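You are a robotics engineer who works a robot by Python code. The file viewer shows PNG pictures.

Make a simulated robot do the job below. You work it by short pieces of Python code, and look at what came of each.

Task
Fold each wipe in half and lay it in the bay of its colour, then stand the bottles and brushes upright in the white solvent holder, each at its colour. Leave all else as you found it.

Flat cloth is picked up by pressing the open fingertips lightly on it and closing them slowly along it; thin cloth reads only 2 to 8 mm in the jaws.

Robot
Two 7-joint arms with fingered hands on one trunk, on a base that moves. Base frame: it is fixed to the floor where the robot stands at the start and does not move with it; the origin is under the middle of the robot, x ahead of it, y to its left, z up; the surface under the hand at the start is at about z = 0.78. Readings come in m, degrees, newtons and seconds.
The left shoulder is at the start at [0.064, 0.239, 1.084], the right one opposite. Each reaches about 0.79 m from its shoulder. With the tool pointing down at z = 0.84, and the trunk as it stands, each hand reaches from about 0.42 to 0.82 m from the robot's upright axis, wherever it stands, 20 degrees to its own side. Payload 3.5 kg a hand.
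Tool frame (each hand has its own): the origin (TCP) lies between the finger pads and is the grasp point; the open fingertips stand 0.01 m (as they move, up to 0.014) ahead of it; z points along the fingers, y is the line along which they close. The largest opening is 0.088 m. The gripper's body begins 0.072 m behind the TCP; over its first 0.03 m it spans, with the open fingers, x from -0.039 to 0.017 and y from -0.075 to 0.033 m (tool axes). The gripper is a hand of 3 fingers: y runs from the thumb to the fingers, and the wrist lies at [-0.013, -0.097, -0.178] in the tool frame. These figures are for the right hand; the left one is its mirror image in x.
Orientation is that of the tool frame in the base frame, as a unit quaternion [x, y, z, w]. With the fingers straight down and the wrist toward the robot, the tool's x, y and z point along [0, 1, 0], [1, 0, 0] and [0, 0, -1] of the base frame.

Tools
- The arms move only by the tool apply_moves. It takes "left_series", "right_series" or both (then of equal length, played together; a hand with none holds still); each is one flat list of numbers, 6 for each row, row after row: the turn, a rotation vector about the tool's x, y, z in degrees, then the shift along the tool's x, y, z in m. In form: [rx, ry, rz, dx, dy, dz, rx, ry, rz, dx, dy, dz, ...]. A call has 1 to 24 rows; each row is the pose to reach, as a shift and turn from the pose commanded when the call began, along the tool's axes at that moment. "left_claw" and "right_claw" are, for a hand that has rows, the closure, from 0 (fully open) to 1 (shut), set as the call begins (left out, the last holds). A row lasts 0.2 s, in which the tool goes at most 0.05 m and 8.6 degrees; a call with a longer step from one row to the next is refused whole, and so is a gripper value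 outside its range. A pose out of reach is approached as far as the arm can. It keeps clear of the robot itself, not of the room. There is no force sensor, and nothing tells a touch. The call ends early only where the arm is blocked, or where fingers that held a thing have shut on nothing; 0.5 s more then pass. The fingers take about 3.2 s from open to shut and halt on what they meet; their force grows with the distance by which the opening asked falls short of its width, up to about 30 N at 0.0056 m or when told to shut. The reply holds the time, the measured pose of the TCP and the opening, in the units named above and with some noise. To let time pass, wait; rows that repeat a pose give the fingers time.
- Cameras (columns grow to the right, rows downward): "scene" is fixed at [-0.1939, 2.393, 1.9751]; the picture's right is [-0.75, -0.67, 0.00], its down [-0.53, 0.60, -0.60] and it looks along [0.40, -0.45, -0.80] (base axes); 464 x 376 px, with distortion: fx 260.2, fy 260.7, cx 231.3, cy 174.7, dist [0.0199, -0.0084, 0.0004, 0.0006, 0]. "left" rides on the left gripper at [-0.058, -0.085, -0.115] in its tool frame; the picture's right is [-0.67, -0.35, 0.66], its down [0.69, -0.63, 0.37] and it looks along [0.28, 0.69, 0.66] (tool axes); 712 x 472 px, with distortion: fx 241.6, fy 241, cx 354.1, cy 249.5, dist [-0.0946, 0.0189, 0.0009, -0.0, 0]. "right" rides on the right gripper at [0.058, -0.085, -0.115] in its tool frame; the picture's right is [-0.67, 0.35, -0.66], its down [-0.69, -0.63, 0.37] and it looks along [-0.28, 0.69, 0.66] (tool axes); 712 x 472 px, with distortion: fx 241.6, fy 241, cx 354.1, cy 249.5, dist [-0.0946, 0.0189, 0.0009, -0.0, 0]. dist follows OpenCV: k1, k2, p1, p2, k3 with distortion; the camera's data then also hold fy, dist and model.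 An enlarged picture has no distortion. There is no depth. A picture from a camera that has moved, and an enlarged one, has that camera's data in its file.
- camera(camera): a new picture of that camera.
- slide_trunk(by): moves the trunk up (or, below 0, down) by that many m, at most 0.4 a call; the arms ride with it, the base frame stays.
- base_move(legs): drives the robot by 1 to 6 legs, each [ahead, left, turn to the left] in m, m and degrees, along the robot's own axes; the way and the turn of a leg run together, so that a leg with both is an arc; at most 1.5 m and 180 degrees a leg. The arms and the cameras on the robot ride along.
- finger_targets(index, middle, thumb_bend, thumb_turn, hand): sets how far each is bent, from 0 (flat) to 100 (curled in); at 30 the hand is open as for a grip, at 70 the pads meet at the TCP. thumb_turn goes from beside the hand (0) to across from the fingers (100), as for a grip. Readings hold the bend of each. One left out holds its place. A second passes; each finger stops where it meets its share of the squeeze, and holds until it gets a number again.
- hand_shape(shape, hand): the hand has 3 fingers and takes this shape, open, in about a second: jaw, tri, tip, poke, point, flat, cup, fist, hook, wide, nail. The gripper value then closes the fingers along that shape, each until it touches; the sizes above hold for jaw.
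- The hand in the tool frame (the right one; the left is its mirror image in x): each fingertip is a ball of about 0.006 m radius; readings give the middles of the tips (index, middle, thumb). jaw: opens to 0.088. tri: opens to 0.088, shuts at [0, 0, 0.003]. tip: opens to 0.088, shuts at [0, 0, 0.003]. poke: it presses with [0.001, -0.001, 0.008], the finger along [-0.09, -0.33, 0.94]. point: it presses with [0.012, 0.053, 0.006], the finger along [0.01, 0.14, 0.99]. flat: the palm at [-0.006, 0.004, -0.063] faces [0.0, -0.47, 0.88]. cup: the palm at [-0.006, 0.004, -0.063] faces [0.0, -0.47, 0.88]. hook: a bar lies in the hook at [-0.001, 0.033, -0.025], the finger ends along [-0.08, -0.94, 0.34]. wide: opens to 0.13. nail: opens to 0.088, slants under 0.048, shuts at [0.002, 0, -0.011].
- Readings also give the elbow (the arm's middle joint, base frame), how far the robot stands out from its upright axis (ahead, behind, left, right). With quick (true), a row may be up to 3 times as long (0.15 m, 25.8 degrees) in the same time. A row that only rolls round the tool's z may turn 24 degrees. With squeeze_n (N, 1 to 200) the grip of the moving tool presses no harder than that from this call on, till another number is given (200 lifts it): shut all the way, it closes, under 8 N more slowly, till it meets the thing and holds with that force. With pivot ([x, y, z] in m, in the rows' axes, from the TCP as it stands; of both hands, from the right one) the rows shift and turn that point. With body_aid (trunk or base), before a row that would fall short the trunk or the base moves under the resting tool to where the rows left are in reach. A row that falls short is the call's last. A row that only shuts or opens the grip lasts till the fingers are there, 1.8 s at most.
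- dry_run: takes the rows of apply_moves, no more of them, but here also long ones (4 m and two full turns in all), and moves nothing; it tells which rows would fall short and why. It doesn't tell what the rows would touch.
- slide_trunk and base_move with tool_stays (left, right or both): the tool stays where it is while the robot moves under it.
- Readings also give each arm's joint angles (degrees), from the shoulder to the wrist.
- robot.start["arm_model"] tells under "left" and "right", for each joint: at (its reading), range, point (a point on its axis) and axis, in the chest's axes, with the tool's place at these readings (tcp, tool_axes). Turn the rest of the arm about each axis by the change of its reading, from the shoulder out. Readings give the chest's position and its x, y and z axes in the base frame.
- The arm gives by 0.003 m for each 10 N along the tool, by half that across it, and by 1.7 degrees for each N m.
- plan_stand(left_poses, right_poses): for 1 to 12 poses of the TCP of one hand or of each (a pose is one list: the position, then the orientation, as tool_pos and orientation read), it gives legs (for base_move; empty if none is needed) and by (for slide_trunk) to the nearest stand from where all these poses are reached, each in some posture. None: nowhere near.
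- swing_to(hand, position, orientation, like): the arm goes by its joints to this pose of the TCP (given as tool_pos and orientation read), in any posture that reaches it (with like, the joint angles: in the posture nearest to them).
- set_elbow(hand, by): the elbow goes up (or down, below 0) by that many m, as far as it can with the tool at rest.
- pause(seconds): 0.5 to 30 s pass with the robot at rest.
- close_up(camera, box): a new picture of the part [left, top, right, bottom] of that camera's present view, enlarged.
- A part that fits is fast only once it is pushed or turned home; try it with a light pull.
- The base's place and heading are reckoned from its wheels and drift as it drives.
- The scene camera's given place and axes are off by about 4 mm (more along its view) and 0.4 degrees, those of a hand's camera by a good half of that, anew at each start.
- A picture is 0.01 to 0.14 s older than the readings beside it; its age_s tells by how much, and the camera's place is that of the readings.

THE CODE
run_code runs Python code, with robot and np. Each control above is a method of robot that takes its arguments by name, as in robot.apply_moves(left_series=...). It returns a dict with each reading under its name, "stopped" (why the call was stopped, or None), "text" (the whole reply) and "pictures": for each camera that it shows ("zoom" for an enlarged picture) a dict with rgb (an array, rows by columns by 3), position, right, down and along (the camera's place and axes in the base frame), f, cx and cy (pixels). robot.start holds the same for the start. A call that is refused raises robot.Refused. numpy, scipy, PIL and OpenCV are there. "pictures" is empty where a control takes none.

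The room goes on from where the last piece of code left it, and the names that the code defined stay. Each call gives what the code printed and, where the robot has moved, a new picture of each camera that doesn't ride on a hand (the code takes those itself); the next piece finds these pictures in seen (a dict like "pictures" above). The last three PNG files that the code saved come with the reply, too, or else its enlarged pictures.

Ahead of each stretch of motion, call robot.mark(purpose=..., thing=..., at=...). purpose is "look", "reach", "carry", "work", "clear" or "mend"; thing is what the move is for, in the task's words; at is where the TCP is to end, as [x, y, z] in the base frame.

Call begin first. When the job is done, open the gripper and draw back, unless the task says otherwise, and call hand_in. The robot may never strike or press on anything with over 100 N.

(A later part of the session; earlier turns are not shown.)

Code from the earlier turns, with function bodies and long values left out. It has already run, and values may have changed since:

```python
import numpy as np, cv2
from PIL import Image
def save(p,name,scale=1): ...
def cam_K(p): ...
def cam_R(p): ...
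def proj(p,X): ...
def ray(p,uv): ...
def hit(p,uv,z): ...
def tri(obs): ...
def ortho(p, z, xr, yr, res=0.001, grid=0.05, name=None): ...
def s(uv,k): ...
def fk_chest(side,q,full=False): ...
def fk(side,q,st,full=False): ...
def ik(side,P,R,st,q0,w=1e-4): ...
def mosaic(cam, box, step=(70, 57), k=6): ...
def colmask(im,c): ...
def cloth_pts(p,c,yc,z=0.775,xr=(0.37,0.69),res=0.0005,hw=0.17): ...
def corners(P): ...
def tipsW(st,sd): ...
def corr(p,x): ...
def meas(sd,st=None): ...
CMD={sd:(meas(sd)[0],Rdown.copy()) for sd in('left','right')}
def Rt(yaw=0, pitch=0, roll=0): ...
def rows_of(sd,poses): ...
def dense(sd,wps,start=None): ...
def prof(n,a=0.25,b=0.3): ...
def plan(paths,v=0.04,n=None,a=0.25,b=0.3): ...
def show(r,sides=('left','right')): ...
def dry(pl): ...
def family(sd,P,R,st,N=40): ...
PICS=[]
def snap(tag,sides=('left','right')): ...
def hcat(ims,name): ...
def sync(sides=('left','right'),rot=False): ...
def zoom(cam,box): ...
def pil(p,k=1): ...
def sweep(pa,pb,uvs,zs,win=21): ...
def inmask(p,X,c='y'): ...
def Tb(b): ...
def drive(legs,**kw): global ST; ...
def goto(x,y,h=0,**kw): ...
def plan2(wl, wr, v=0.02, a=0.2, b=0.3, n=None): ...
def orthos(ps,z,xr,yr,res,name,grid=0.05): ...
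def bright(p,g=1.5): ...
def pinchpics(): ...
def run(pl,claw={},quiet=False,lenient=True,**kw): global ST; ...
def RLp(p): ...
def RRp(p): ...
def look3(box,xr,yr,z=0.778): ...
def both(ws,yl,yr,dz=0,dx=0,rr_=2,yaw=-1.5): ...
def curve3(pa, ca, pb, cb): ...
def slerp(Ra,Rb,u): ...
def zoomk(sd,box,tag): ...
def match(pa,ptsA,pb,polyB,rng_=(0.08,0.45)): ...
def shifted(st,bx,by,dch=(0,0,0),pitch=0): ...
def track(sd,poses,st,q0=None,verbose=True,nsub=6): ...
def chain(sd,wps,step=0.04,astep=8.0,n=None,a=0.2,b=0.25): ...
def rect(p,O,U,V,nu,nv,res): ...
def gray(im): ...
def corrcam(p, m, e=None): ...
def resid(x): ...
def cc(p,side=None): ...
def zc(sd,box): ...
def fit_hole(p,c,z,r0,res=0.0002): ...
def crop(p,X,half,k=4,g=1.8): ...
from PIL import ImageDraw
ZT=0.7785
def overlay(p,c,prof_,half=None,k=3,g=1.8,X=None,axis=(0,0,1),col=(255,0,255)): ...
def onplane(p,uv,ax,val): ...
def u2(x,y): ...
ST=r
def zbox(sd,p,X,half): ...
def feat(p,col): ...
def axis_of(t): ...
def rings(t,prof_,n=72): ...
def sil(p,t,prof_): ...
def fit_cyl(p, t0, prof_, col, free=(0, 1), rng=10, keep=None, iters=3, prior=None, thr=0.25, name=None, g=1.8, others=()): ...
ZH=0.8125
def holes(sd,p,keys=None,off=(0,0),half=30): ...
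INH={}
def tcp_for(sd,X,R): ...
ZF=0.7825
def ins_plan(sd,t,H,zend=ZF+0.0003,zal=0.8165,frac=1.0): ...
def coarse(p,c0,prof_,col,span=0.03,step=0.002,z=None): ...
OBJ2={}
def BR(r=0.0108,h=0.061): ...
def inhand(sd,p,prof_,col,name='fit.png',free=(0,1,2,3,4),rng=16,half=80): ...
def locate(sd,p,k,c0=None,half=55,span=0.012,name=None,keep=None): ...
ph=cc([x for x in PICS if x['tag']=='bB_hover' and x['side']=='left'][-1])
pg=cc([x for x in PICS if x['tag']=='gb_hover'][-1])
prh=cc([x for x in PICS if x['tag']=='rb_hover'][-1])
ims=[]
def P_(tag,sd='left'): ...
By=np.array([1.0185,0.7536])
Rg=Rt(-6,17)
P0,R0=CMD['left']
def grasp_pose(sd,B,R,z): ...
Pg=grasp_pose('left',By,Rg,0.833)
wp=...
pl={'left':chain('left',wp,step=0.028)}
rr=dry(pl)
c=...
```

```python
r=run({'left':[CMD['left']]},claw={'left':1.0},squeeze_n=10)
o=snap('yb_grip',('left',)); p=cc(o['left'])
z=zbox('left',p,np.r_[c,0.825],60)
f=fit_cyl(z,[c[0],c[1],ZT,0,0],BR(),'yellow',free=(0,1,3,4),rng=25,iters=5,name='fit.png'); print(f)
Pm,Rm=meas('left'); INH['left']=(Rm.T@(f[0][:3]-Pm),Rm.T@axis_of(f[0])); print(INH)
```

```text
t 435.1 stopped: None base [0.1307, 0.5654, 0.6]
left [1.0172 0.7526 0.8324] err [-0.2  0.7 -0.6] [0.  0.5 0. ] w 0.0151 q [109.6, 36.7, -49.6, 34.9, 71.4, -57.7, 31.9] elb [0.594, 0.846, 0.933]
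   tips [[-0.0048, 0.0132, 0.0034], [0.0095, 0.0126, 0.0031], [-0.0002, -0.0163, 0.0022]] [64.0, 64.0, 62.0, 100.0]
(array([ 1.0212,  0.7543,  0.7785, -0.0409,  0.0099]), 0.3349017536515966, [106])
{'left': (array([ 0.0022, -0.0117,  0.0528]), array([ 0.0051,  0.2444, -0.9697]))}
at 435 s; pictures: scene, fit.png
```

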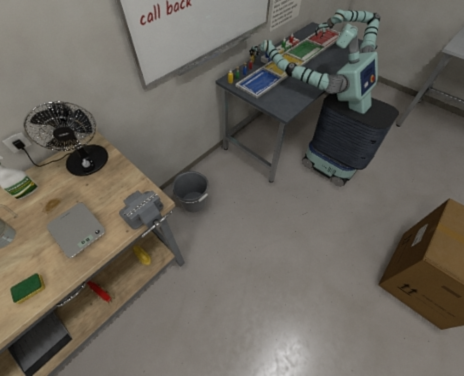

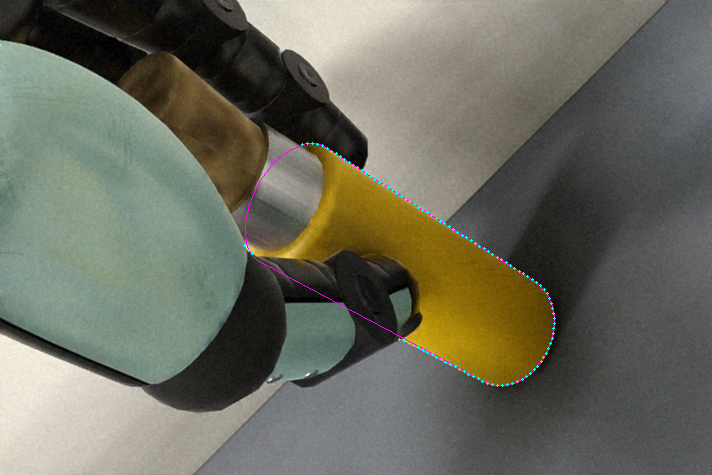

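```python
Rp=Rt(-23,13); H=np.array([0.9416,0.4958]); P0,R0=CMD['left']
Ph=tcp_for('left',np.r_[H,ZH+0.012],Rp)-[0.001,0,0]
wp=[(P0+[-0.004,0,0.028],None),([0.975,0.747,0.892],Rt(-7,16.5)),([0.91,0.72,0.897],Rt(-10,16)),([0.885,0.65,0.897],Rt(-14,15)),([0.903,0.555,0.893],Rt(-20,14)),(Ph+[-0.008,0.012,0.006],Rt(-22.5,13)),(Ph,Rp)]
pl={'left':chain('left',wp,step=0.04)}
track('left',pl['left'],ST,nsub=2); rr=dry(pl)
if 'every row' in rr['text']:
    robot.mark(purpose='carry',thing='yellow brush',at=(Ph-[0,0,0.042]).tolist())
    run(pl)
    o=snap('yb_over'); p=cc(o['left']); save(o['left'],'l.png',1.5)
    t1,t2=inhand('left',p,BR(),'yellow',half=60,rng=25)
    h5=holes('left',p,keys=['yB','yb','gb'],off=(0.001,0.0035))
    pr=cc(o['right']); h5r=holes('right',pr,keys=['yB','yb','gb'],off=(0.001,0.0035))
    zr=zbox('right',pr,t1[:3]+[0,0,0.025],40); zl=zbox('left',p,t1[:3]+[0,0,0.025],60)
    print('two views',fit_cyl(zl,t1,BR(),'yellow',free=(0,1,2,3,4),others=[zr],name='fit.png'))
```

```text
left [1.016 0.752 0.848] [111.  37. -49.  34.  72. -58.  31.] e 0.0 0.0 elb [0.6  0.84 0.94]
  left [1.008 0.751 0.871] [111.  39. -49.  39.  73. -63.  35.] e 0.0 0.0 elb [0.6  0.85 0.95]
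  left [0.979 0.748 0.891] [109.  46. -49.  54.  74. -71.  44.] e 0.0 0.0 elb [0.59 0.89 0.94]
  left [0.943 0.738 0.895] [106.  51. -48.  69.  76. -76.  53.] e 0.0 0.0 elb [0.58 0.92 0.94]
  left [0.91  0.721 0.897] [105.  54. -49.  79.  77. -80.  60.] e 0.0 0.0 elb [0.57 0.93 0.94]
  left [0.893 0.688 0.897] [106.  53. -50.  83.  78. -83.  64.] e 0.0 0.0 elb [0.57 0.93 0.94]
  left [0.885 0.652 0.897] [108.  49. -51.  83.  78. -85.  67.] e 0.0 0.0 elb [0.58 0.91 0.94]
  left [0.888 0.615 0.896] [113.  46. -58.  79.  79. -80.  66.] e 0.0 0.0 elb [0.59 0.88 0.96]
  left [0.896 0.579 0.895] [115.  40. -58.  72.  78. -78.  63.] e 0.0 0.0 elb [0.6  0.85 0.96]
  left [0.908 0.543 0.892] [117.  32. -59.  62.  78. -75.  57.] e 0.0 0.0 elb [0.6  0.81 0.96]
  left [0.923 0.518 0.888] [120.  25. -58.  49.  79. -71.  49.] e 0.0 0.0 elb [0.6  0.77 0.97]
  left [0.934 0.502 0.883] [122.  19. -58.  38.  79. -68.  43.] e 0.0 0.0 elb [0.59 0.74 0.97]
  left [0.939 0.494 0.879] [123.  16. -57.  31.  80. -65.  38.] e 0.0 0.0 elb [0.59 0.72 0.97]
every row is in reach
left fingertips at the last pose, as now bent (base frame): [[0.95, 0.485, 0.878], [0.956, 0.498, 0.879], [0.927, 0.5, 0.874]]
t 438.9 stopped: None base [0.1307, 0.5654, 0.6]
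left [0.94   0.494  0.8789] err [ 0.7 -0.   0.4] [-0.   0.3  0. ] w 0.0151 q [122.9, 14.8, -52.7, 29.8, 76.6, -66.8, 37.5] elb [0.584, 0.716, 0.971]
   tips [[-0.0052, 0.0119, 0.0034], [0.0095, 0.0126, 0.0031], [-0.0002, -0.0163, 0.0022]] [64.0, 64.0, 62.0, 100.0]
pred [ 0.941   0.4958  0.8249  0.0262 -0.0028]
fixed z (array([ 0.9415,  0.4958,  0.8249, -0.0012,  0.0005]), 0.19150968964231652, [105])
free (array([ 0.9409,  0.4957,  0.8257, -0.0143,  0.0017]), 0.12911912989817154, [103])
yB [0.9422 0.5479] d [0.5 3.5] r 0.019 res 0.06 60
yb [0.9415 0.4958] d [0.8 3.4] r 0.0121 res 0.06 49
gb [0.94   0.3855] d [1.2 3. ] r 0.0121 res 0.04 60
yB [0.9429 0.5476] d [1.2 3.2] r 0.019 res 0.06 60
yb [0.9421 0.4955] d [1.4 3.1] r 0.0121 res 0.06 57
gb [0.9405 0.3853] d [1.7 2.8] r 0.0121 res 0.04 60
two views (array([0.9419, 0.4957, 0.8244, 0.0165, 0.0033]), 0.5444258252202587, [104, 116])
at 439 s; pictures: scene, l.png, fit.png
```

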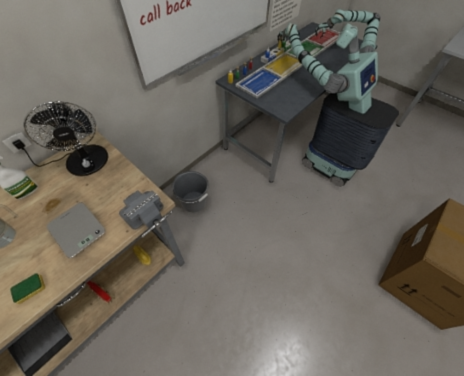

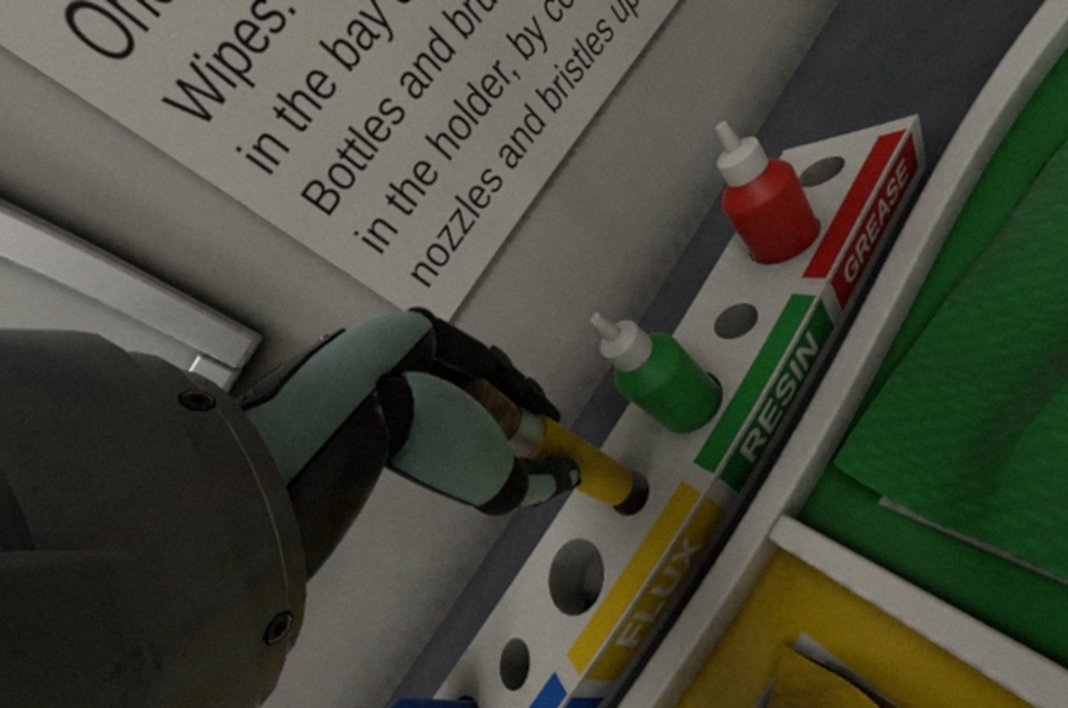

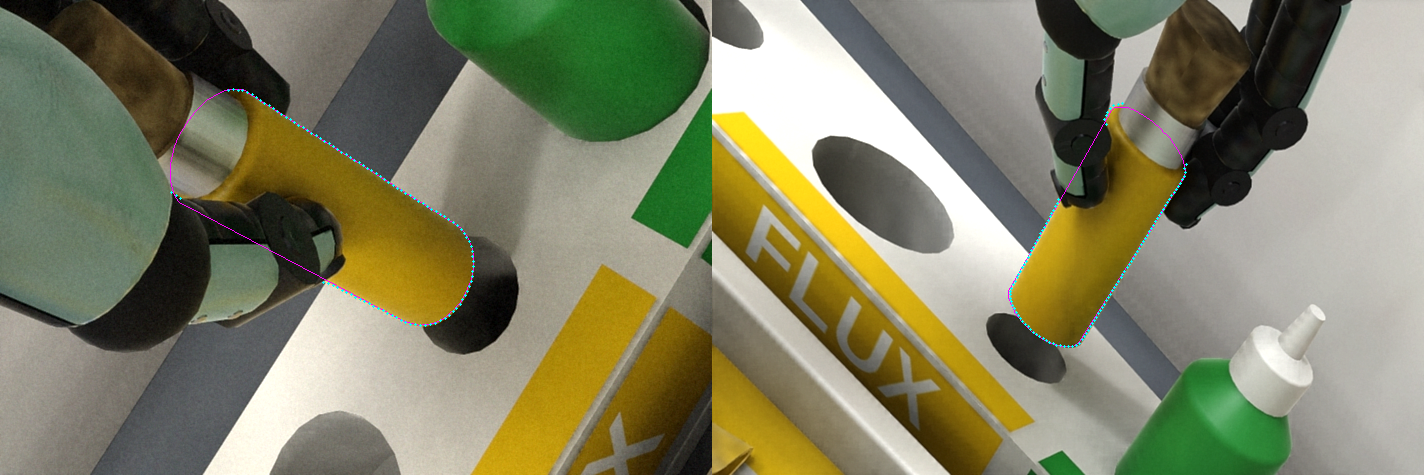

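```python
H=h5['yb']; t=np.array([0.9415,0.4958,0.8248,0.005,0.001])
pl={'left':ins_plan('left',t,H,frac=0.7)}
rr=dry(pl)
UPb=[(0.030,0.0108),(0.060,0.0108),(0.061,0.0098)]
if 'every row' in rr['text']:
    robot.mark(purpose='carry',thing='yellow brush',at=pl['left'][-1][0].tolist())
    run(pl)
    o=snap('yb_in'); p=cc(o['left']); pr=cc(o['right'])
    z=zbox('left',p,np.r_[H,0.825],60); zr=zbox('right',pr,np.r_[H,0.83],40)
    print(fit_cyl(z,[H[0],H[1],ZF,0,0],UPb,'yellow',free=(0,1,2),rng=14,others=[zr],name='fit.png'))
Bb=OBJ2['bb']; P0,R0=CMD['left']; Rg=Rt(9,10); Pg=grasp_pose('left',Bb,Rg,0.8345)
wp=[(P0+[-0.001,0,0.03],None),(P0+[-0.008,0.004,0.062],Rt(-22,14)),([0.905,0.57,0.92],Rt(-17,13)),([0.895,0.70,0.922],Rt(-7,12)),([0.915,0.86,0.912],Rt(5,10.5)),(Pg+[-0.006,-0.006,0.060],Rg)]
pl={'left':chain('left',wp,step=0.045)}
track('left',pl['left']+[(Pg,Rg)],ST,nsub=2); rr=dry(pl)
```

```text
every row is in reach
left fingertips at the last pose, as now bent (base frame): [[0.949, 0.485, 0.837], [0.955, 0.498, 0.837], [0.926, 0.5, 0.832]]
t 440.7 stopped: None base [0.1307, 0.5654, 0.6]
left [0.9387 0.4946 0.837 ] err [-0.4  0.7  0.5] [ 0.   0.4 -0.1] w 0.0151 q [117.3, 16.5, -54.4, 36.8, 72.5, -64.5, 41.6] elb [0.59, 0.732, 0.943]
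   tips [[-0.0052, 0.0119, 0.0034], [0.0095, 0.0126, 0.0031], [-0.0002, -0.0163, 0.0022]] [64.0, 64.0, 62.0, 100.0]
(array([0.939 , 0.496 , 0.7834, 0.    , 0.    ]), 0.7707370260117159, [83, 100])
  left [0.939 0.494 0.854] [118.  16. -52.  35.  72. -66.  40.] e 0.0 0.0 elb [0.59 0.72 0.95]
  left [0.936 0.495 0.882] [121.  17. -51.  35.  73. -69.  41.] e 0.0 0.0 elb [0.59 0.72 0.96]
  left [0.921 0.515 0.91 ] [120.  23. -51.  48.  74. -77.  51.] e 0.0 0.0 elb [0.6  0.76 0.97]
  left [0.908 0.556 0.919] [117.  31. -50.  60.  77. -84.  58.] e 0.0 0.0 elb [0.6  0.8  0.96]
  left [0.901 0.6   0.921] [113.  37. -47.  68.  78. -90.  62.] e 0.0 0.0 elb [0.6  0.84 0.95]
  left [0.897 0.644 0.922] [110.  42. -44.  73.  79. -94.  65.] e 0.0 0.0 elb [0.59 0.87 0.95]
  left [0.895 0.689 0.922] [108.  47. -43.  77.  80. -96.  66.] e 0.0 0.0 elb [0.58 0.9  0.94]
  left [0.896 0.733 0.921] [106.  52. -42.  78.  81. -96.  67.] e 0.0 0.0 elb [0.57 0.92 0.94]
  left [0.9   0.777 0.919] [104.  56. -40.  78.  82. -96.  65.] e 0.0 0.0 elb [0.56 0.94 0.94]
  left [0.907 0.821 0.916] [103.  59. -39.  75.  81. -94.  62.] e 0.0 0.0 elb [0.56 0.96 0.94]
  left [0.916 0.864 0.911] [100.  59. -35.  70.  79. -94.  58.] e 0.0 0.0 elb [0.55 0.96 0.93]
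  left [0.929 0.894 0.904] [100.  59. -34.  64.  77. -91.  53.] e 0.0 0.0 elb [0.55 0.96 0.93]
  left [0.94  0.913 0.898] [101.  57. -34.  58.  76. -88.  49.] e 0.0 0.0 elb [0.56 0.95 0.93]
  left [0.947 0.922 0.894] [102.  57. -34.  54.  75. -86.  46.] e 0.0 0.0 elb [0.56 0.95 0.94]
  left [0.953 0.928 0.834] [ 95.  56. -34.  56.  71. -78.  45.] e 0.0 0.0 elb [0.55 0.96 0.91]
every row is in reach
left fingertips at the last pose, as now bent (base frame): [[0.96, 0.92, 0.893], [0.958, 0.935, 0.893], [0.933, 0.921, 0.89]]
at 441 s; pictures: scene, fit.png
```

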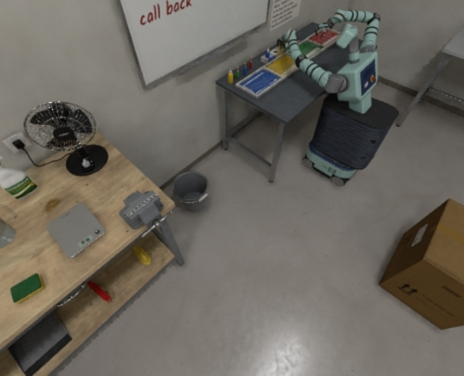

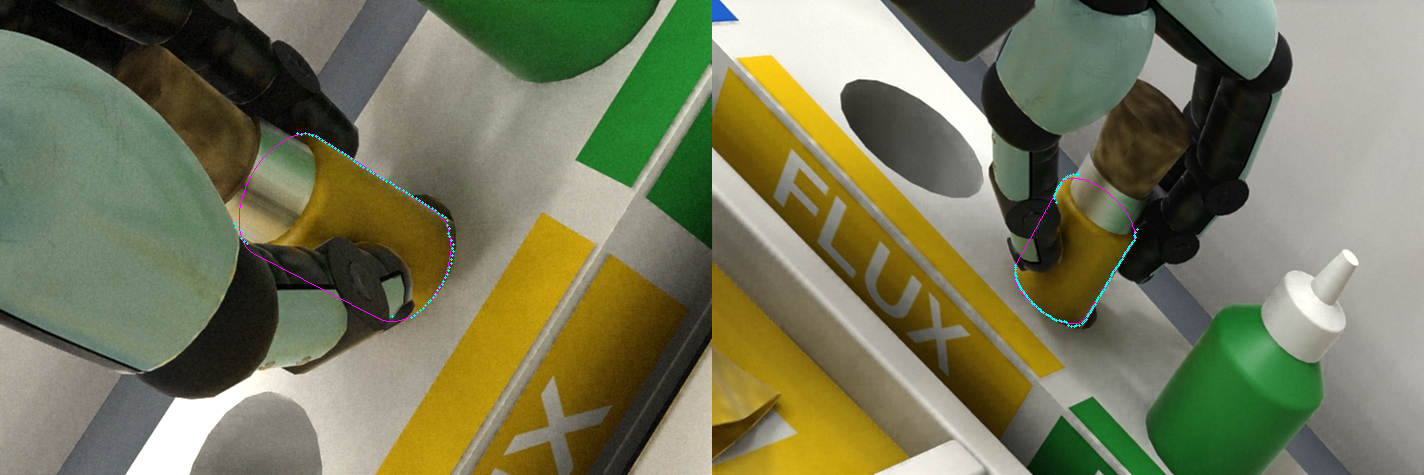

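```python
wp=[(P0+[-0.001,0,0.03],None),(P0+[-0.006,0.003,0.062],Rt(-22,14)),([0.905,0.57,0.92],Rt(-17,13)),([0.895,0.70,0.922],Rt(-7,12)),([0.918,0.86,0.912],Rt(5,10.5)),(Pg+[-0.003,-0.004,0.058],Rg),(Pg+[0,0,0.03],Rg),(Pg,Rg)]
pl={'left':chain('left',wp,step=0.04)}
for P,R in pl['left'][-6:]: print(P.round(4))
rr=dry(pl)
if 'every row' in rr['text']:
    robot.mark(purpose='clear',thing='yellow brush',at=wp[1][0].tolist())
    run({'left':[CMD['left']]},claw={'left':0.52},quiet=True); print(ST['left_grip_width'])
    robot.mark(purpose='reach',thing='blue brush',at=Pg.tolist())
    run(pl)
    o=snap('bb_at'); p=cc(o['left']); save(o['left'],'l.png',1.5); save(o['right'],'r.png',1.5)
    c=locate('left',p,'bb',half=60,span=0,name='fit.png')
    Pm,Rm=meas('left'); print('brush in tool',Rm.T@(np.r_[c,Pm[2]-0.003]-Pm))
```

```text
[0.9223 0.8729 0.9103]
[0.939  0.907  0.9031]
[0.9511 0.9264 0.8848]
[0.9526 0.9284 0.8608]
[0.9526 0.9284 0.844 ]
[0.9526 0.9284 0.8345]
every row is in reach
left fingertips at the last pose, as now bent (base frame): [[0.965, 0.926, 0.833], [0.964, 0.941, 0.833], [0.938, 0.927, 0.83]]
0.0406
t 446.7 stopped: None base [0.1307, 0.5654, 0.6]
left [0.9528 0.9287 0.8344] err [ 0.2  0.3 -0.1] [-0.1  0.5  0. ] w 0.0409 q [100.8, 61.0, -50.1, 56.1, 79.5, -72.6, 47.5] elb [0.546, 0.97, 0.934]
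   tips [[-0.0047, 0.026, 0.0034], [0.0096, 0.0274, 0.0032], [0.0, -0.0277, 0.0029]] [51.0, 51.0, 51.0, 100.0]
bb [0.953 0.93 ] [0.9532 0.9306] d [0.4 0.4] 0.35 [130]
brush in tool [0.0018 0.0002 0.0031]
at 447 s; pictures: scene, l.png, r.png, fit.png
```

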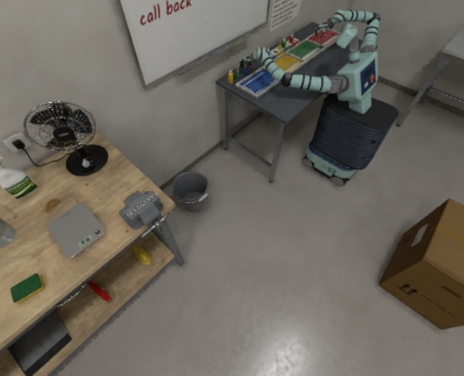

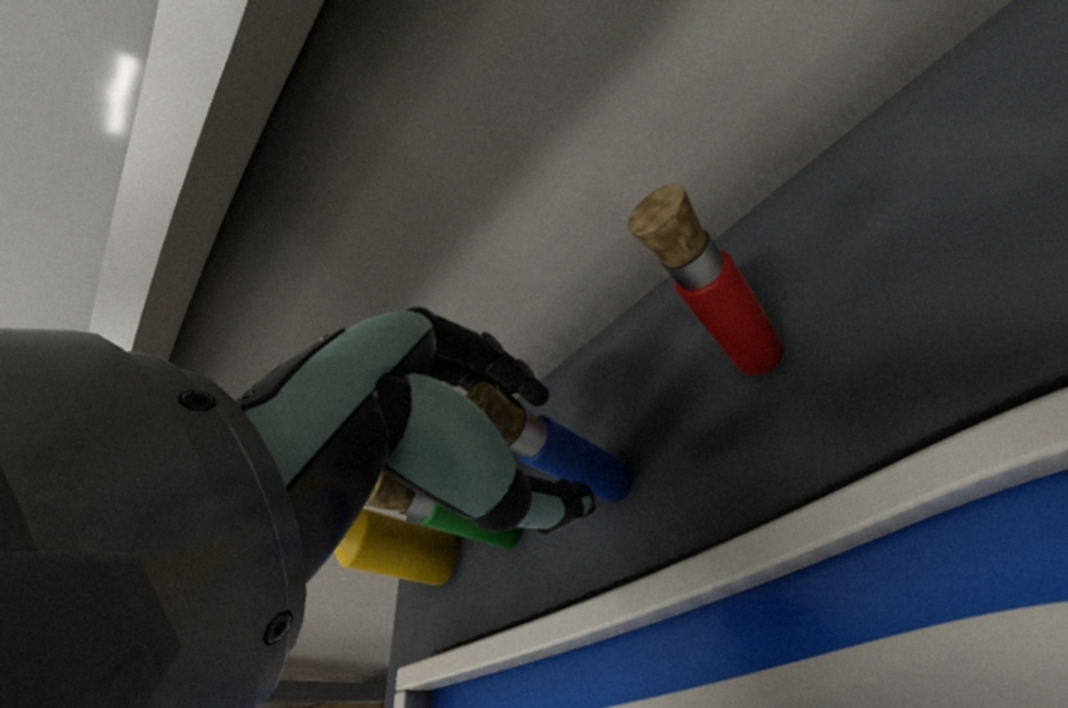

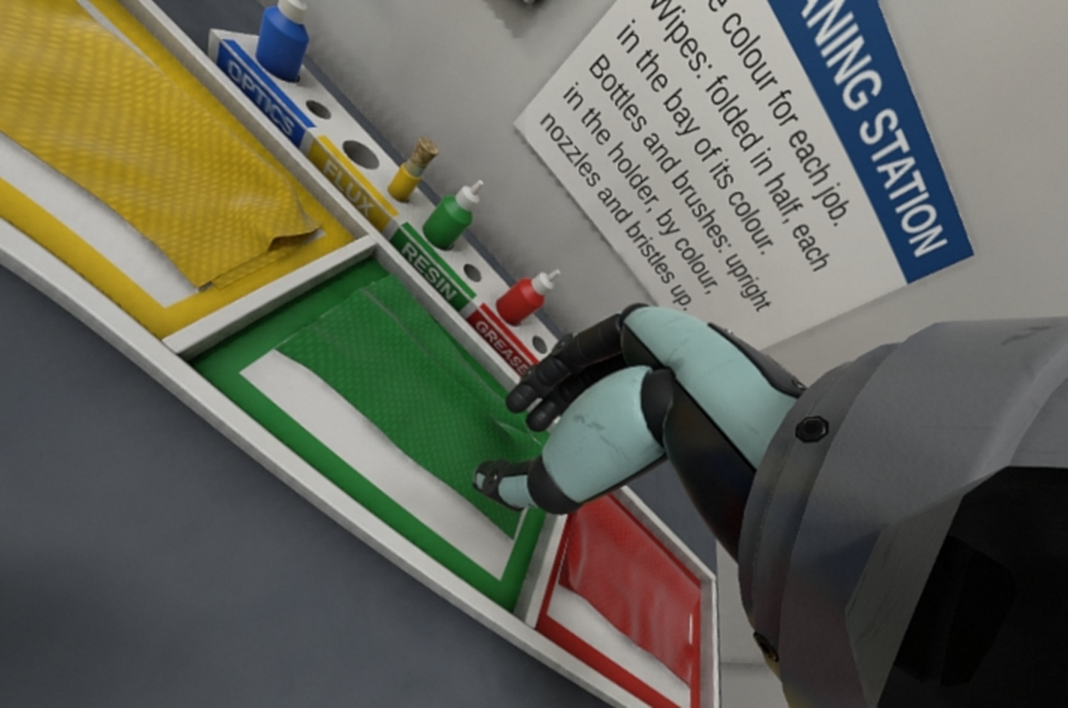

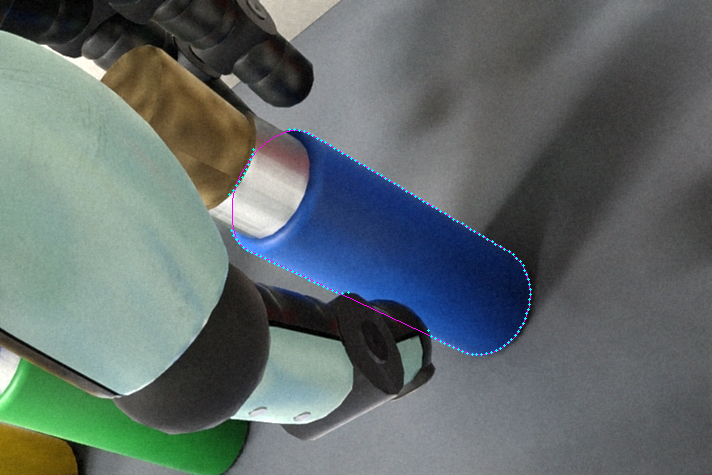

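```python
OBJ2['rb']=locate('left',p,'rb',half=60,span=0)
r=run({'left':[CMD['left']]},claw={'left':1.0},squeeze_n=10)
o=snap('bb_grip',('left',)); p=cc(o['left'])
z=zbox('left',p,np.r_[c,0.825],60)
f=fit_cyl(z,[c[0],c[1],ZT,0,0],BR(),'blue',free=(0,1,3,4),rng=20,iters=5); print(f)
Pm,Rm=meas('left'); INH['left']=(Rm.T@(f[0][:3]-Pm),Rm.T@axis_of(f[0])); print(INH)
ok=0.012<ST['left_grip_width']<0.024 and np.abs(f[0][3:]).max()<0.09
Rp=Rt(-11,7.5); H=np.array([0.9434,0.6058]); P0,R0=CMD['left']
Ph=tcp_for('left',np.r_[H,ZH+0.012],Rp)-[0.001,0,0]
wp=[(P0+[-0.003,-0.001,0.028],None),([0.922,0.885,0.892],Rt(6,10)),([0.895,0.78,0.897],Rt(0,9)),([0.888,0.67,0.897],Rt(-7,8)),([0.908,0.617,0.89],Rt(-10,7.5)),(Ph,Rp)]
pl={'left':chain('left',wp,step=0.04)}
track('left',pl['left'],ST,nsub=2); rr=dry(pl)
if ok and 'every row' in rr['text']:
    robot.mark(purpose='carry',thing='blue brush',at=(Ph-[0,0,0.042]).tolist())
    run(pl)
    o=snap('bb_over'); p=cc(o['left']); save(o['left'],'l.png',1.5)
    t1,t2=inhand('left',p,BR(),'blue',half=60,rng=25)
    h5=holes('left',p,keys=['bb','yB'],off=(0.001,0.0035))
    pr=cc(o['right']); h5r=holes('right',pr,keys=['bb','yB'],off=(0.001,0.0035))
    zr=zbox('right',pr,t1[:3]+[0,0,0.025],40); zl=zbox('left',p,t1[:3]+[0,0,0.025],60)
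    print('two views',fit_cyl(zl,t1,BR(),'blue',free=(0,1,2,3,4),others=[zr],name='fit.png'))
```

```text
rb [0.969 0.841] [0.9702 0.8406] d [ 1.2 -0.3] 0.71 [133]
t 448.6 stopped: None base [0.1307, 0.5654, 0.6]
left [0.9527 0.9289 0.8342] err [ 0.1  0.5 -0.3] [-0.1  0.5  0. ] w 0.0151 q [100.8, 61.0, -50.1, 56.1, 79.4, -72.6, 47.5] elb [0.546, 0.97, 0.934]
   tips [[-0.0059, 0.0114, 0.0033], [0.0084, 0.0132, 0.0026], [-0.0006, -0.0149, 0.0016]] [65.0, 64.0, 62.0, 100.0]
(array([ 0.9548,  0.933 ,  0.7785, -0.0821, -0.0477]), 0.32636681723471384, [109])
{'left': (array([ 0.0038, -0.0065,  0.0554]), array([-0.0344,  0.0777, -0.9964]))}
  left [0.952 0.928 0.849] [102.  61. -50.  55.  80. -73.  47.] e 0.0 0.0 elb [0.55 0.97 0.94]
  left [0.945 0.922 0.873] [104.  62. -49.  58.  82. -77.  49.] e 0.0 0.0 elb [0.55 0.97 0.95]
  left [0.927 0.895 0.89 ] [104.  64. -49.  66.  84. -82.  54.] e 0.0 0.0 elb [0.54 0.98 0.95]
  left [0.913 0.86  0.894] [104.  65. -50.  72.  85. -85.  59.] e 0.0 0.0 elb [0.54 0.98 0.96]
  left [0.903 0.824 0.896] [106.  63. -51.  77.  85. -87.  64.] e 0.0 0.0 elb [0.55 0.97 0.96]
  left [0.896 0.787 0.897] [107.  61. -52.  79.  86. -89.  68.] e 0.0 0.0 elb [0.55 0.96 0.96]
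  left [0.892 0.749 0.897] [109.  57. -53.  79.  86. -91.  70.] e 0.0 0.0 elb [0.56 0.94 0.96]
  left [0.889 0.711 0.897] [111.  53. -54.  78.  86. -92.  71.] e 0.0 0.0 elb [0.57 0.92 0.96]
  left [0.888 0.673 0.897] [113.  49. -55.  76.  85. -92.  71.] e 0.0 0.0 elb [0.58 0.9  0.96]
  left [0.896 0.637 0.894] [116.  44. -59.  70.  86. -88.  69.] e 0.0 0.0 elb [0.59 0.87 0.97]
  left [0.913 0.613 0.888] [118.  37. -59.  61.  84. -85.  64.] e 0.0 0.0 elb [0.6  0.83 0.97]
  left [0.931 0.605 0.883] [119.  33. -59.  52.  83. -81.  58.] e 0.0 0.0 elb [0.6  0.81 0.97]
  left [0.941 0.602 0.88 ] [119.  31. -59.  46.  83. -79.  54.] e 0.0 0.0 elb [0.6  0.8  0.97]
every row is in reach
left fingertips at the last pose, as now bent (base frame): [[0.951, 0.595, 0.878], [0.956, 0.609, 0.879], [0.927, 0.605, 0.877]]
t 452.3 stopped: None base [0.1307, 0.5654, 0.6]
left [0.9414 0.6028 0.8807] err [0.5 0.6 0.4] [0.  0.4 0.1] w 0.0146 q [118.7, 29.6, -54.5, 46.3, 80.3, -82.0, 54.1] elb [0.596, 0.796, 0.967]
   tips [[-0.0046, 0.0111, 0.0035], [0.0084, 0.0132, 0.0026], [-0.0006, -0.0149, 0.0016]] [65.0, 64.0, 62.0, 100.0]
pred [ 0.9425  0.6064  0.8249 -0.0514 -0.0242]
fixed z (array([ 0.9421,  0.6059,  0.8249, -0.0172,  0.0003]), 0.2245128684094908, [113])
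free (array([ 0.9414,  0.6056,  0.8262, -0.0186,  0.0021]), 0.17663139871952893, [105])
bb [0.943 0.606] d [0.2 3.6] r 0.0121 res 0.08 55
yB [0.9421 0.548 ] d [0.4 3.6] r 0.019 res 0.06 60
bb [0.9436 0.6056] d [0.8 3.2] r 0.012 res 0.06 59
yB [0.943  0.5477] d [1.3 3.3] r 0.019 res 0.08 60
two views (array([0.9421, 0.6057, 0.8247, 0.0331, 0.0187]), 0.6544026749236309, [105, 111])
at 452 s; pictures: scene, l.png, fit.png
```

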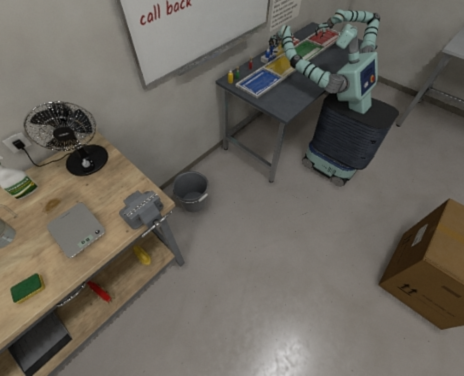

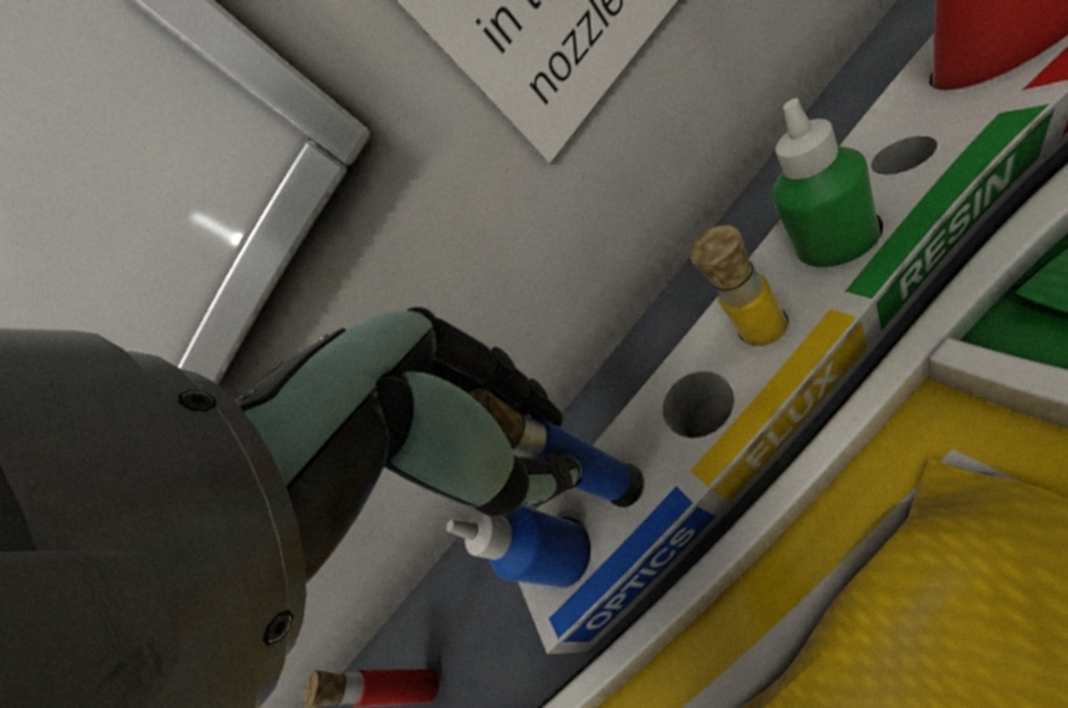

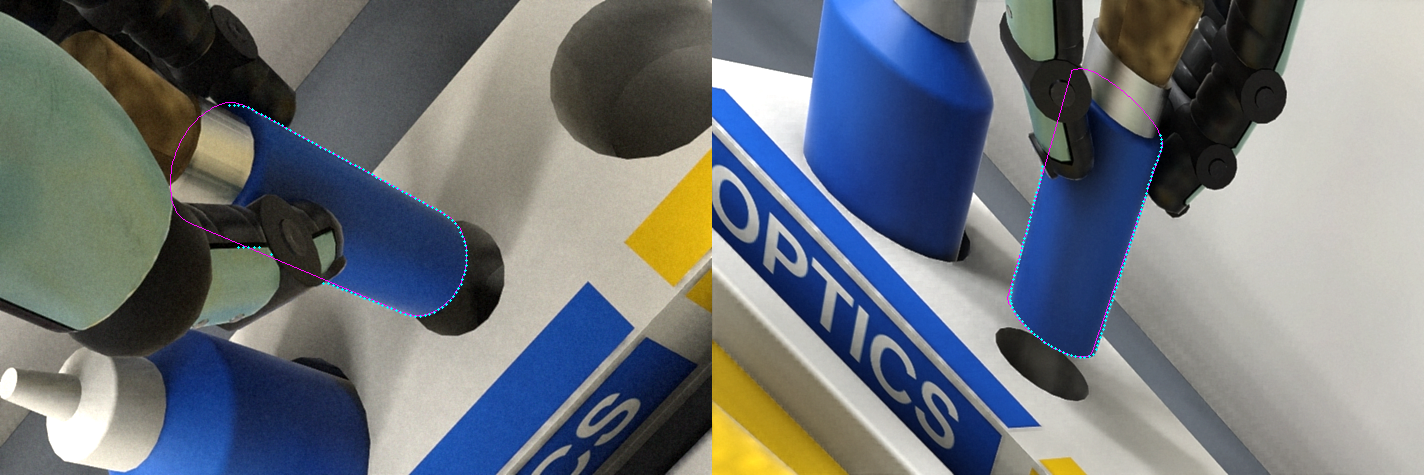

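```python
H=h5['bb']; t=np.array([0.9418,0.6059,0.8251,0.0,0.005])
pl={'left':ins_plan('left',t,H,frac=0.7)}
rr=dry(pl)
if 'every row' in rr['text']:
    robot.mark(purpose='carry',thing='blue brush',at=pl['left'][-1][0].tolist())
    run(pl)
    o=snap('bb_in'); p=cc(o['left']); pr=cc(o['right'])
    z=zbox('left',p,np.r_[H,0.825],60); zr=zbox('right',pr,np.r_[H,0.83],40)
    print(fit_cyl(z,[H[0],H[1],ZF,0,0],UPb,'blue',free=(0,1,2),rng=14,others=[zr],name='fit.png'))
BY=np.array([0.967,1.081]); P0,R0=CMD['left']
for pt in (16,19):
    Rg=Rt(21,pt); Pg=grasp_pose('left',BY,Rg,0.839); print(pt)
    wp=[(P0+[-0.001,0,0.03],None),(P0+[-0.006,0.001,0.066],Rt(-11,9)),([0.905,0.68,0.925],Rt(-5,11)),([0.90,0.85,0.925],Rt(7,14)),([0.925,1.01,0.918],Rt(17,pt)),(Pg+[-0.008,-0.004,0.066],Rg),(Pg+[0,0,0.03],Rg),(Pg,Rg)]
    pl={'left':chain('left',wp,step=0.045)}
    q=track('left',pl['left'][:-6],ST,nsub=1,verbose=False); track('left',pl['left'][-6:],ST,q0=q,nsub=2); rr=dry(pl)
```

```text
every row is in reach
left fingertips at the last pose, as now bent (base frame): [[0.952, 0.595, 0.836], [0.957, 0.609, 0.837], [0.928, 0.605, 0.834]]
t 454.1 stopped: None base [0.1307, 0.5654, 0.6]
left [0.9422 0.6026 0.8387] err [0.1 0.5 0.8] [-0.1  0.3  0. ] w 0.0134 q [114.0, 30.1, -55.5, 50.0, 76.7, -78.5, 55.7] elb [0.598, 0.805, 0.942]
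   tips [[-0.0046, 0.0111, 0.0035], [0.0084, 0.0132, 0.0026], [0.0007, -0.0157, 0.0029]] [65.0, 64.0, 63.0, 100.0]
(array([0.9436, 0.6063, 0.7818, 0.    , 0.    ]), 0.7520345958919279, [86, 91])
16
  left [0.928 1.02  0.917] [100.  69. -40.  57.  75. -78.  48.] e 0.0 0.0 elb [0.52 1.   0.95]
  left [0.946 1.058 0.912] [105.  65. -41.  40.  74. -71.  37.] e 0.0 0.0 elb [0.54 0.98 0.96]
  left [0.963 1.077 0.894] [113.  56. -42.  17.  72. -61.  22.] e 0.0 0.0 elb [0.57 0.93 0.98]
  left [0.967 1.079 0.868] [110.  56. -42.  17.  72. -58.  21.] e 0.0 0.0 elb [0.57 0.94 0.96]
  left [0.967 1.079 0.849] [105.  57. -42.  23.  72. -57.  25.] e 0.0 0.0 elb [0.56 0.95 0.95]
  left [0.967 1.079 0.839] [104.  58. -42.  25.  71. -57.  26.] e 0.0 0.0 elb [0.56 0.95 0.94]
every row is in reach
left fingertips at the last pose, as now bent (base frame): [[0.98, 1.079, 0.838], [0.976, 1.093, 0.839], [0.954, 1.075, 0.832]]
19
  left [0.928 1.02  0.917] [ 98.  71. -39.  62.  73. -75.  50.] e 0.0 0.0 elb [0.52 1.01 0.95]
  left [0.946 1.058 0.912] [102.  67. -40.  47.  71. -69.  40.] e 0.0 0.0 elb [0.53 0.99 0.95]
  left [0.963 1.077 0.894] [106.  61. -40.  31.  69. -62.  30.] e 0.0 0.0 elb [0.55 0.96 0.96]
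  left [0.967 1.079 0.868] [103.  61. -41.  31.  69. -58.  30.] e 0.0 0.0 elb [0.55 0.96 0.94]
  left [0.967 1.079 0.849] [100.  61. -41.  33.  69. -57.  31.] e 0.0 0.0 elb [0.55 0.97 0.93]
  left [0.967 1.079 0.839] [ 99.  61. -41.  34.  68. -55.  32.] e 0.0 0.0 elb [0.55 0.97 0.93]
every row is in reach
left fingertips at the last pose, as now bent (base frame): [[0.979, 1.079, 0.838], [0.976, 1.093, 0.84], [0.954, 1.075, 0.831]]
at 454 s; pictures: scene, fit.png
```

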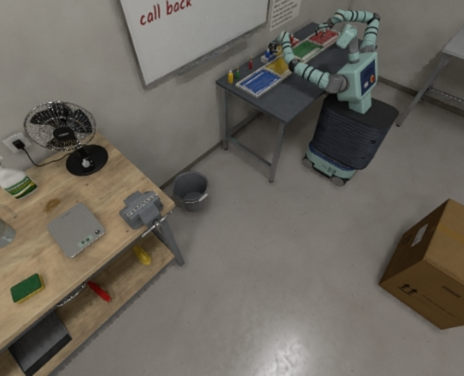

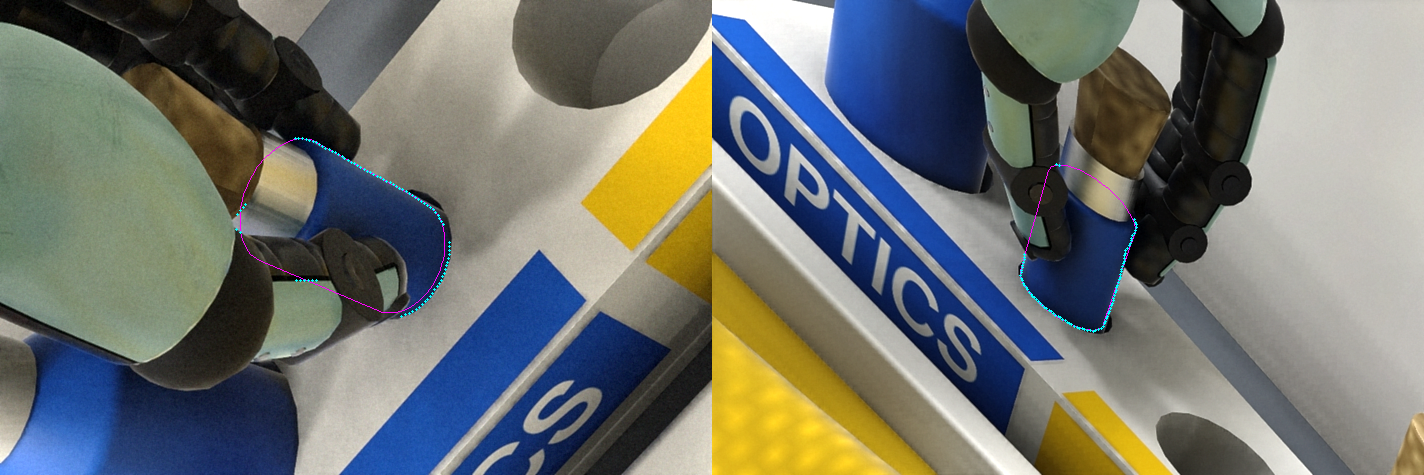

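```python
pt=17.5; Rg=Rt(21,pt); Pg=grasp_pose('left',BY,Rg,0.8375)
wp=[(P0+[-0.001,0,0.03],None),(P0+[-0.005,0.0,0.068],Rt(-11,9)),([0.905,0.66,0.928],Rt(-6,11)),([0.90,0.85,0.925],Rt(7,14)),([0.925,1.01,0.92],Rt(17,pt)),(Pg+[-0.008,-0.004,0.068],Rg),(Pg+[0,0,0.034],Rg),(Pg,Rg)]
pl={'left':chain('left',wp,step=0.04)}
for P,R in pl['left']: print(P.round(4))
rr=dry(pl)
if 'every row' in rr['text']:
    robot.mark(purpose='clear',thing='blue brush',at=wp[1][0].tolist())
    run({'left':[CMD['left']]},claw={'left':0.60},quiet=True); print(ST['left_grip_width'])
    robot.mark(purpose='reach',thing='yellow bottle',at=Pg.tolist())
    run(pl,claw={'left':0.34})
    o=snap('yB_at'); p=cc(o['left']); save(o['left'],'l.png',1.5); save(o['right'],'r.png',1.5)
    c=locate('left',p,'yB',half=70,span=0,name='fit.png')
    Pm,Rm=meas('left'); print('bottle in tool',Rm.T@(np.r_[c,Pm[2]-0.003]-Pm))
```

```text
[0.9419 0.6021 0.8514]
[0.9409 0.6021 0.8721]
[0.9384 0.6021 0.9   ]
[0.9217 0.6209 0.9205]
[0.9056 0.6554 0.9279]
[0.9031 0.6944 0.9278]
[0.9017 0.7334 0.9273]
[0.9007 0.7725 0.9266]
[0.9002 0.8115 0.9258]
[0.9    0.8505 0.925 ]
[0.9019 0.8895 0.9242]
[0.907  0.9282 0.9233]
[0.9144 0.9666 0.9222]
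[0.9235 1.0045 0.9203]
[0.9372 1.0408 0.9169]
[0.9547 1.0708 0.9092]
[0.9654 1.0784 0.8849]
[0.9668 1.079  0.8625]
[0.9668 1.079  0.8467]
[0.9668 1.079  0.8375]
every row is in reach
left fingertips at the last pose, as now bent (base frame): [[0.979, 1.079, 0.836], [0.976, 1.093, 0.838], [0.954, 1.075, 0.83]]
0.0344
t 460.6 stopped: None base [0.1307, 0.5654, 0.6]
left [0.9668 1.079  0.8374] err [-0.   0.  -0.1] [ 0.   0.3 -0.1] w 0.0588 q [101.4, 60.9, -46.4, 32.1, 72.5, -56.1, 31.3] elb [0.546, 0.969, 0.938]
   tips [[-0.0059, 0.0354, 0.0036], [0.0081, 0.0345, 0.003], [0.0005, -0.0347, 0.0027]] [44.0, 44.0, 44.0, 99.0]
yB [0.967 1.08 ] [0.9674 1.0814] d [0.7 1. ] 0.2 [90]
bottle in tool [0.002  0.0004 0.0033]
at 461 s; pictures: scene, l.png, r.png, fit.png
```

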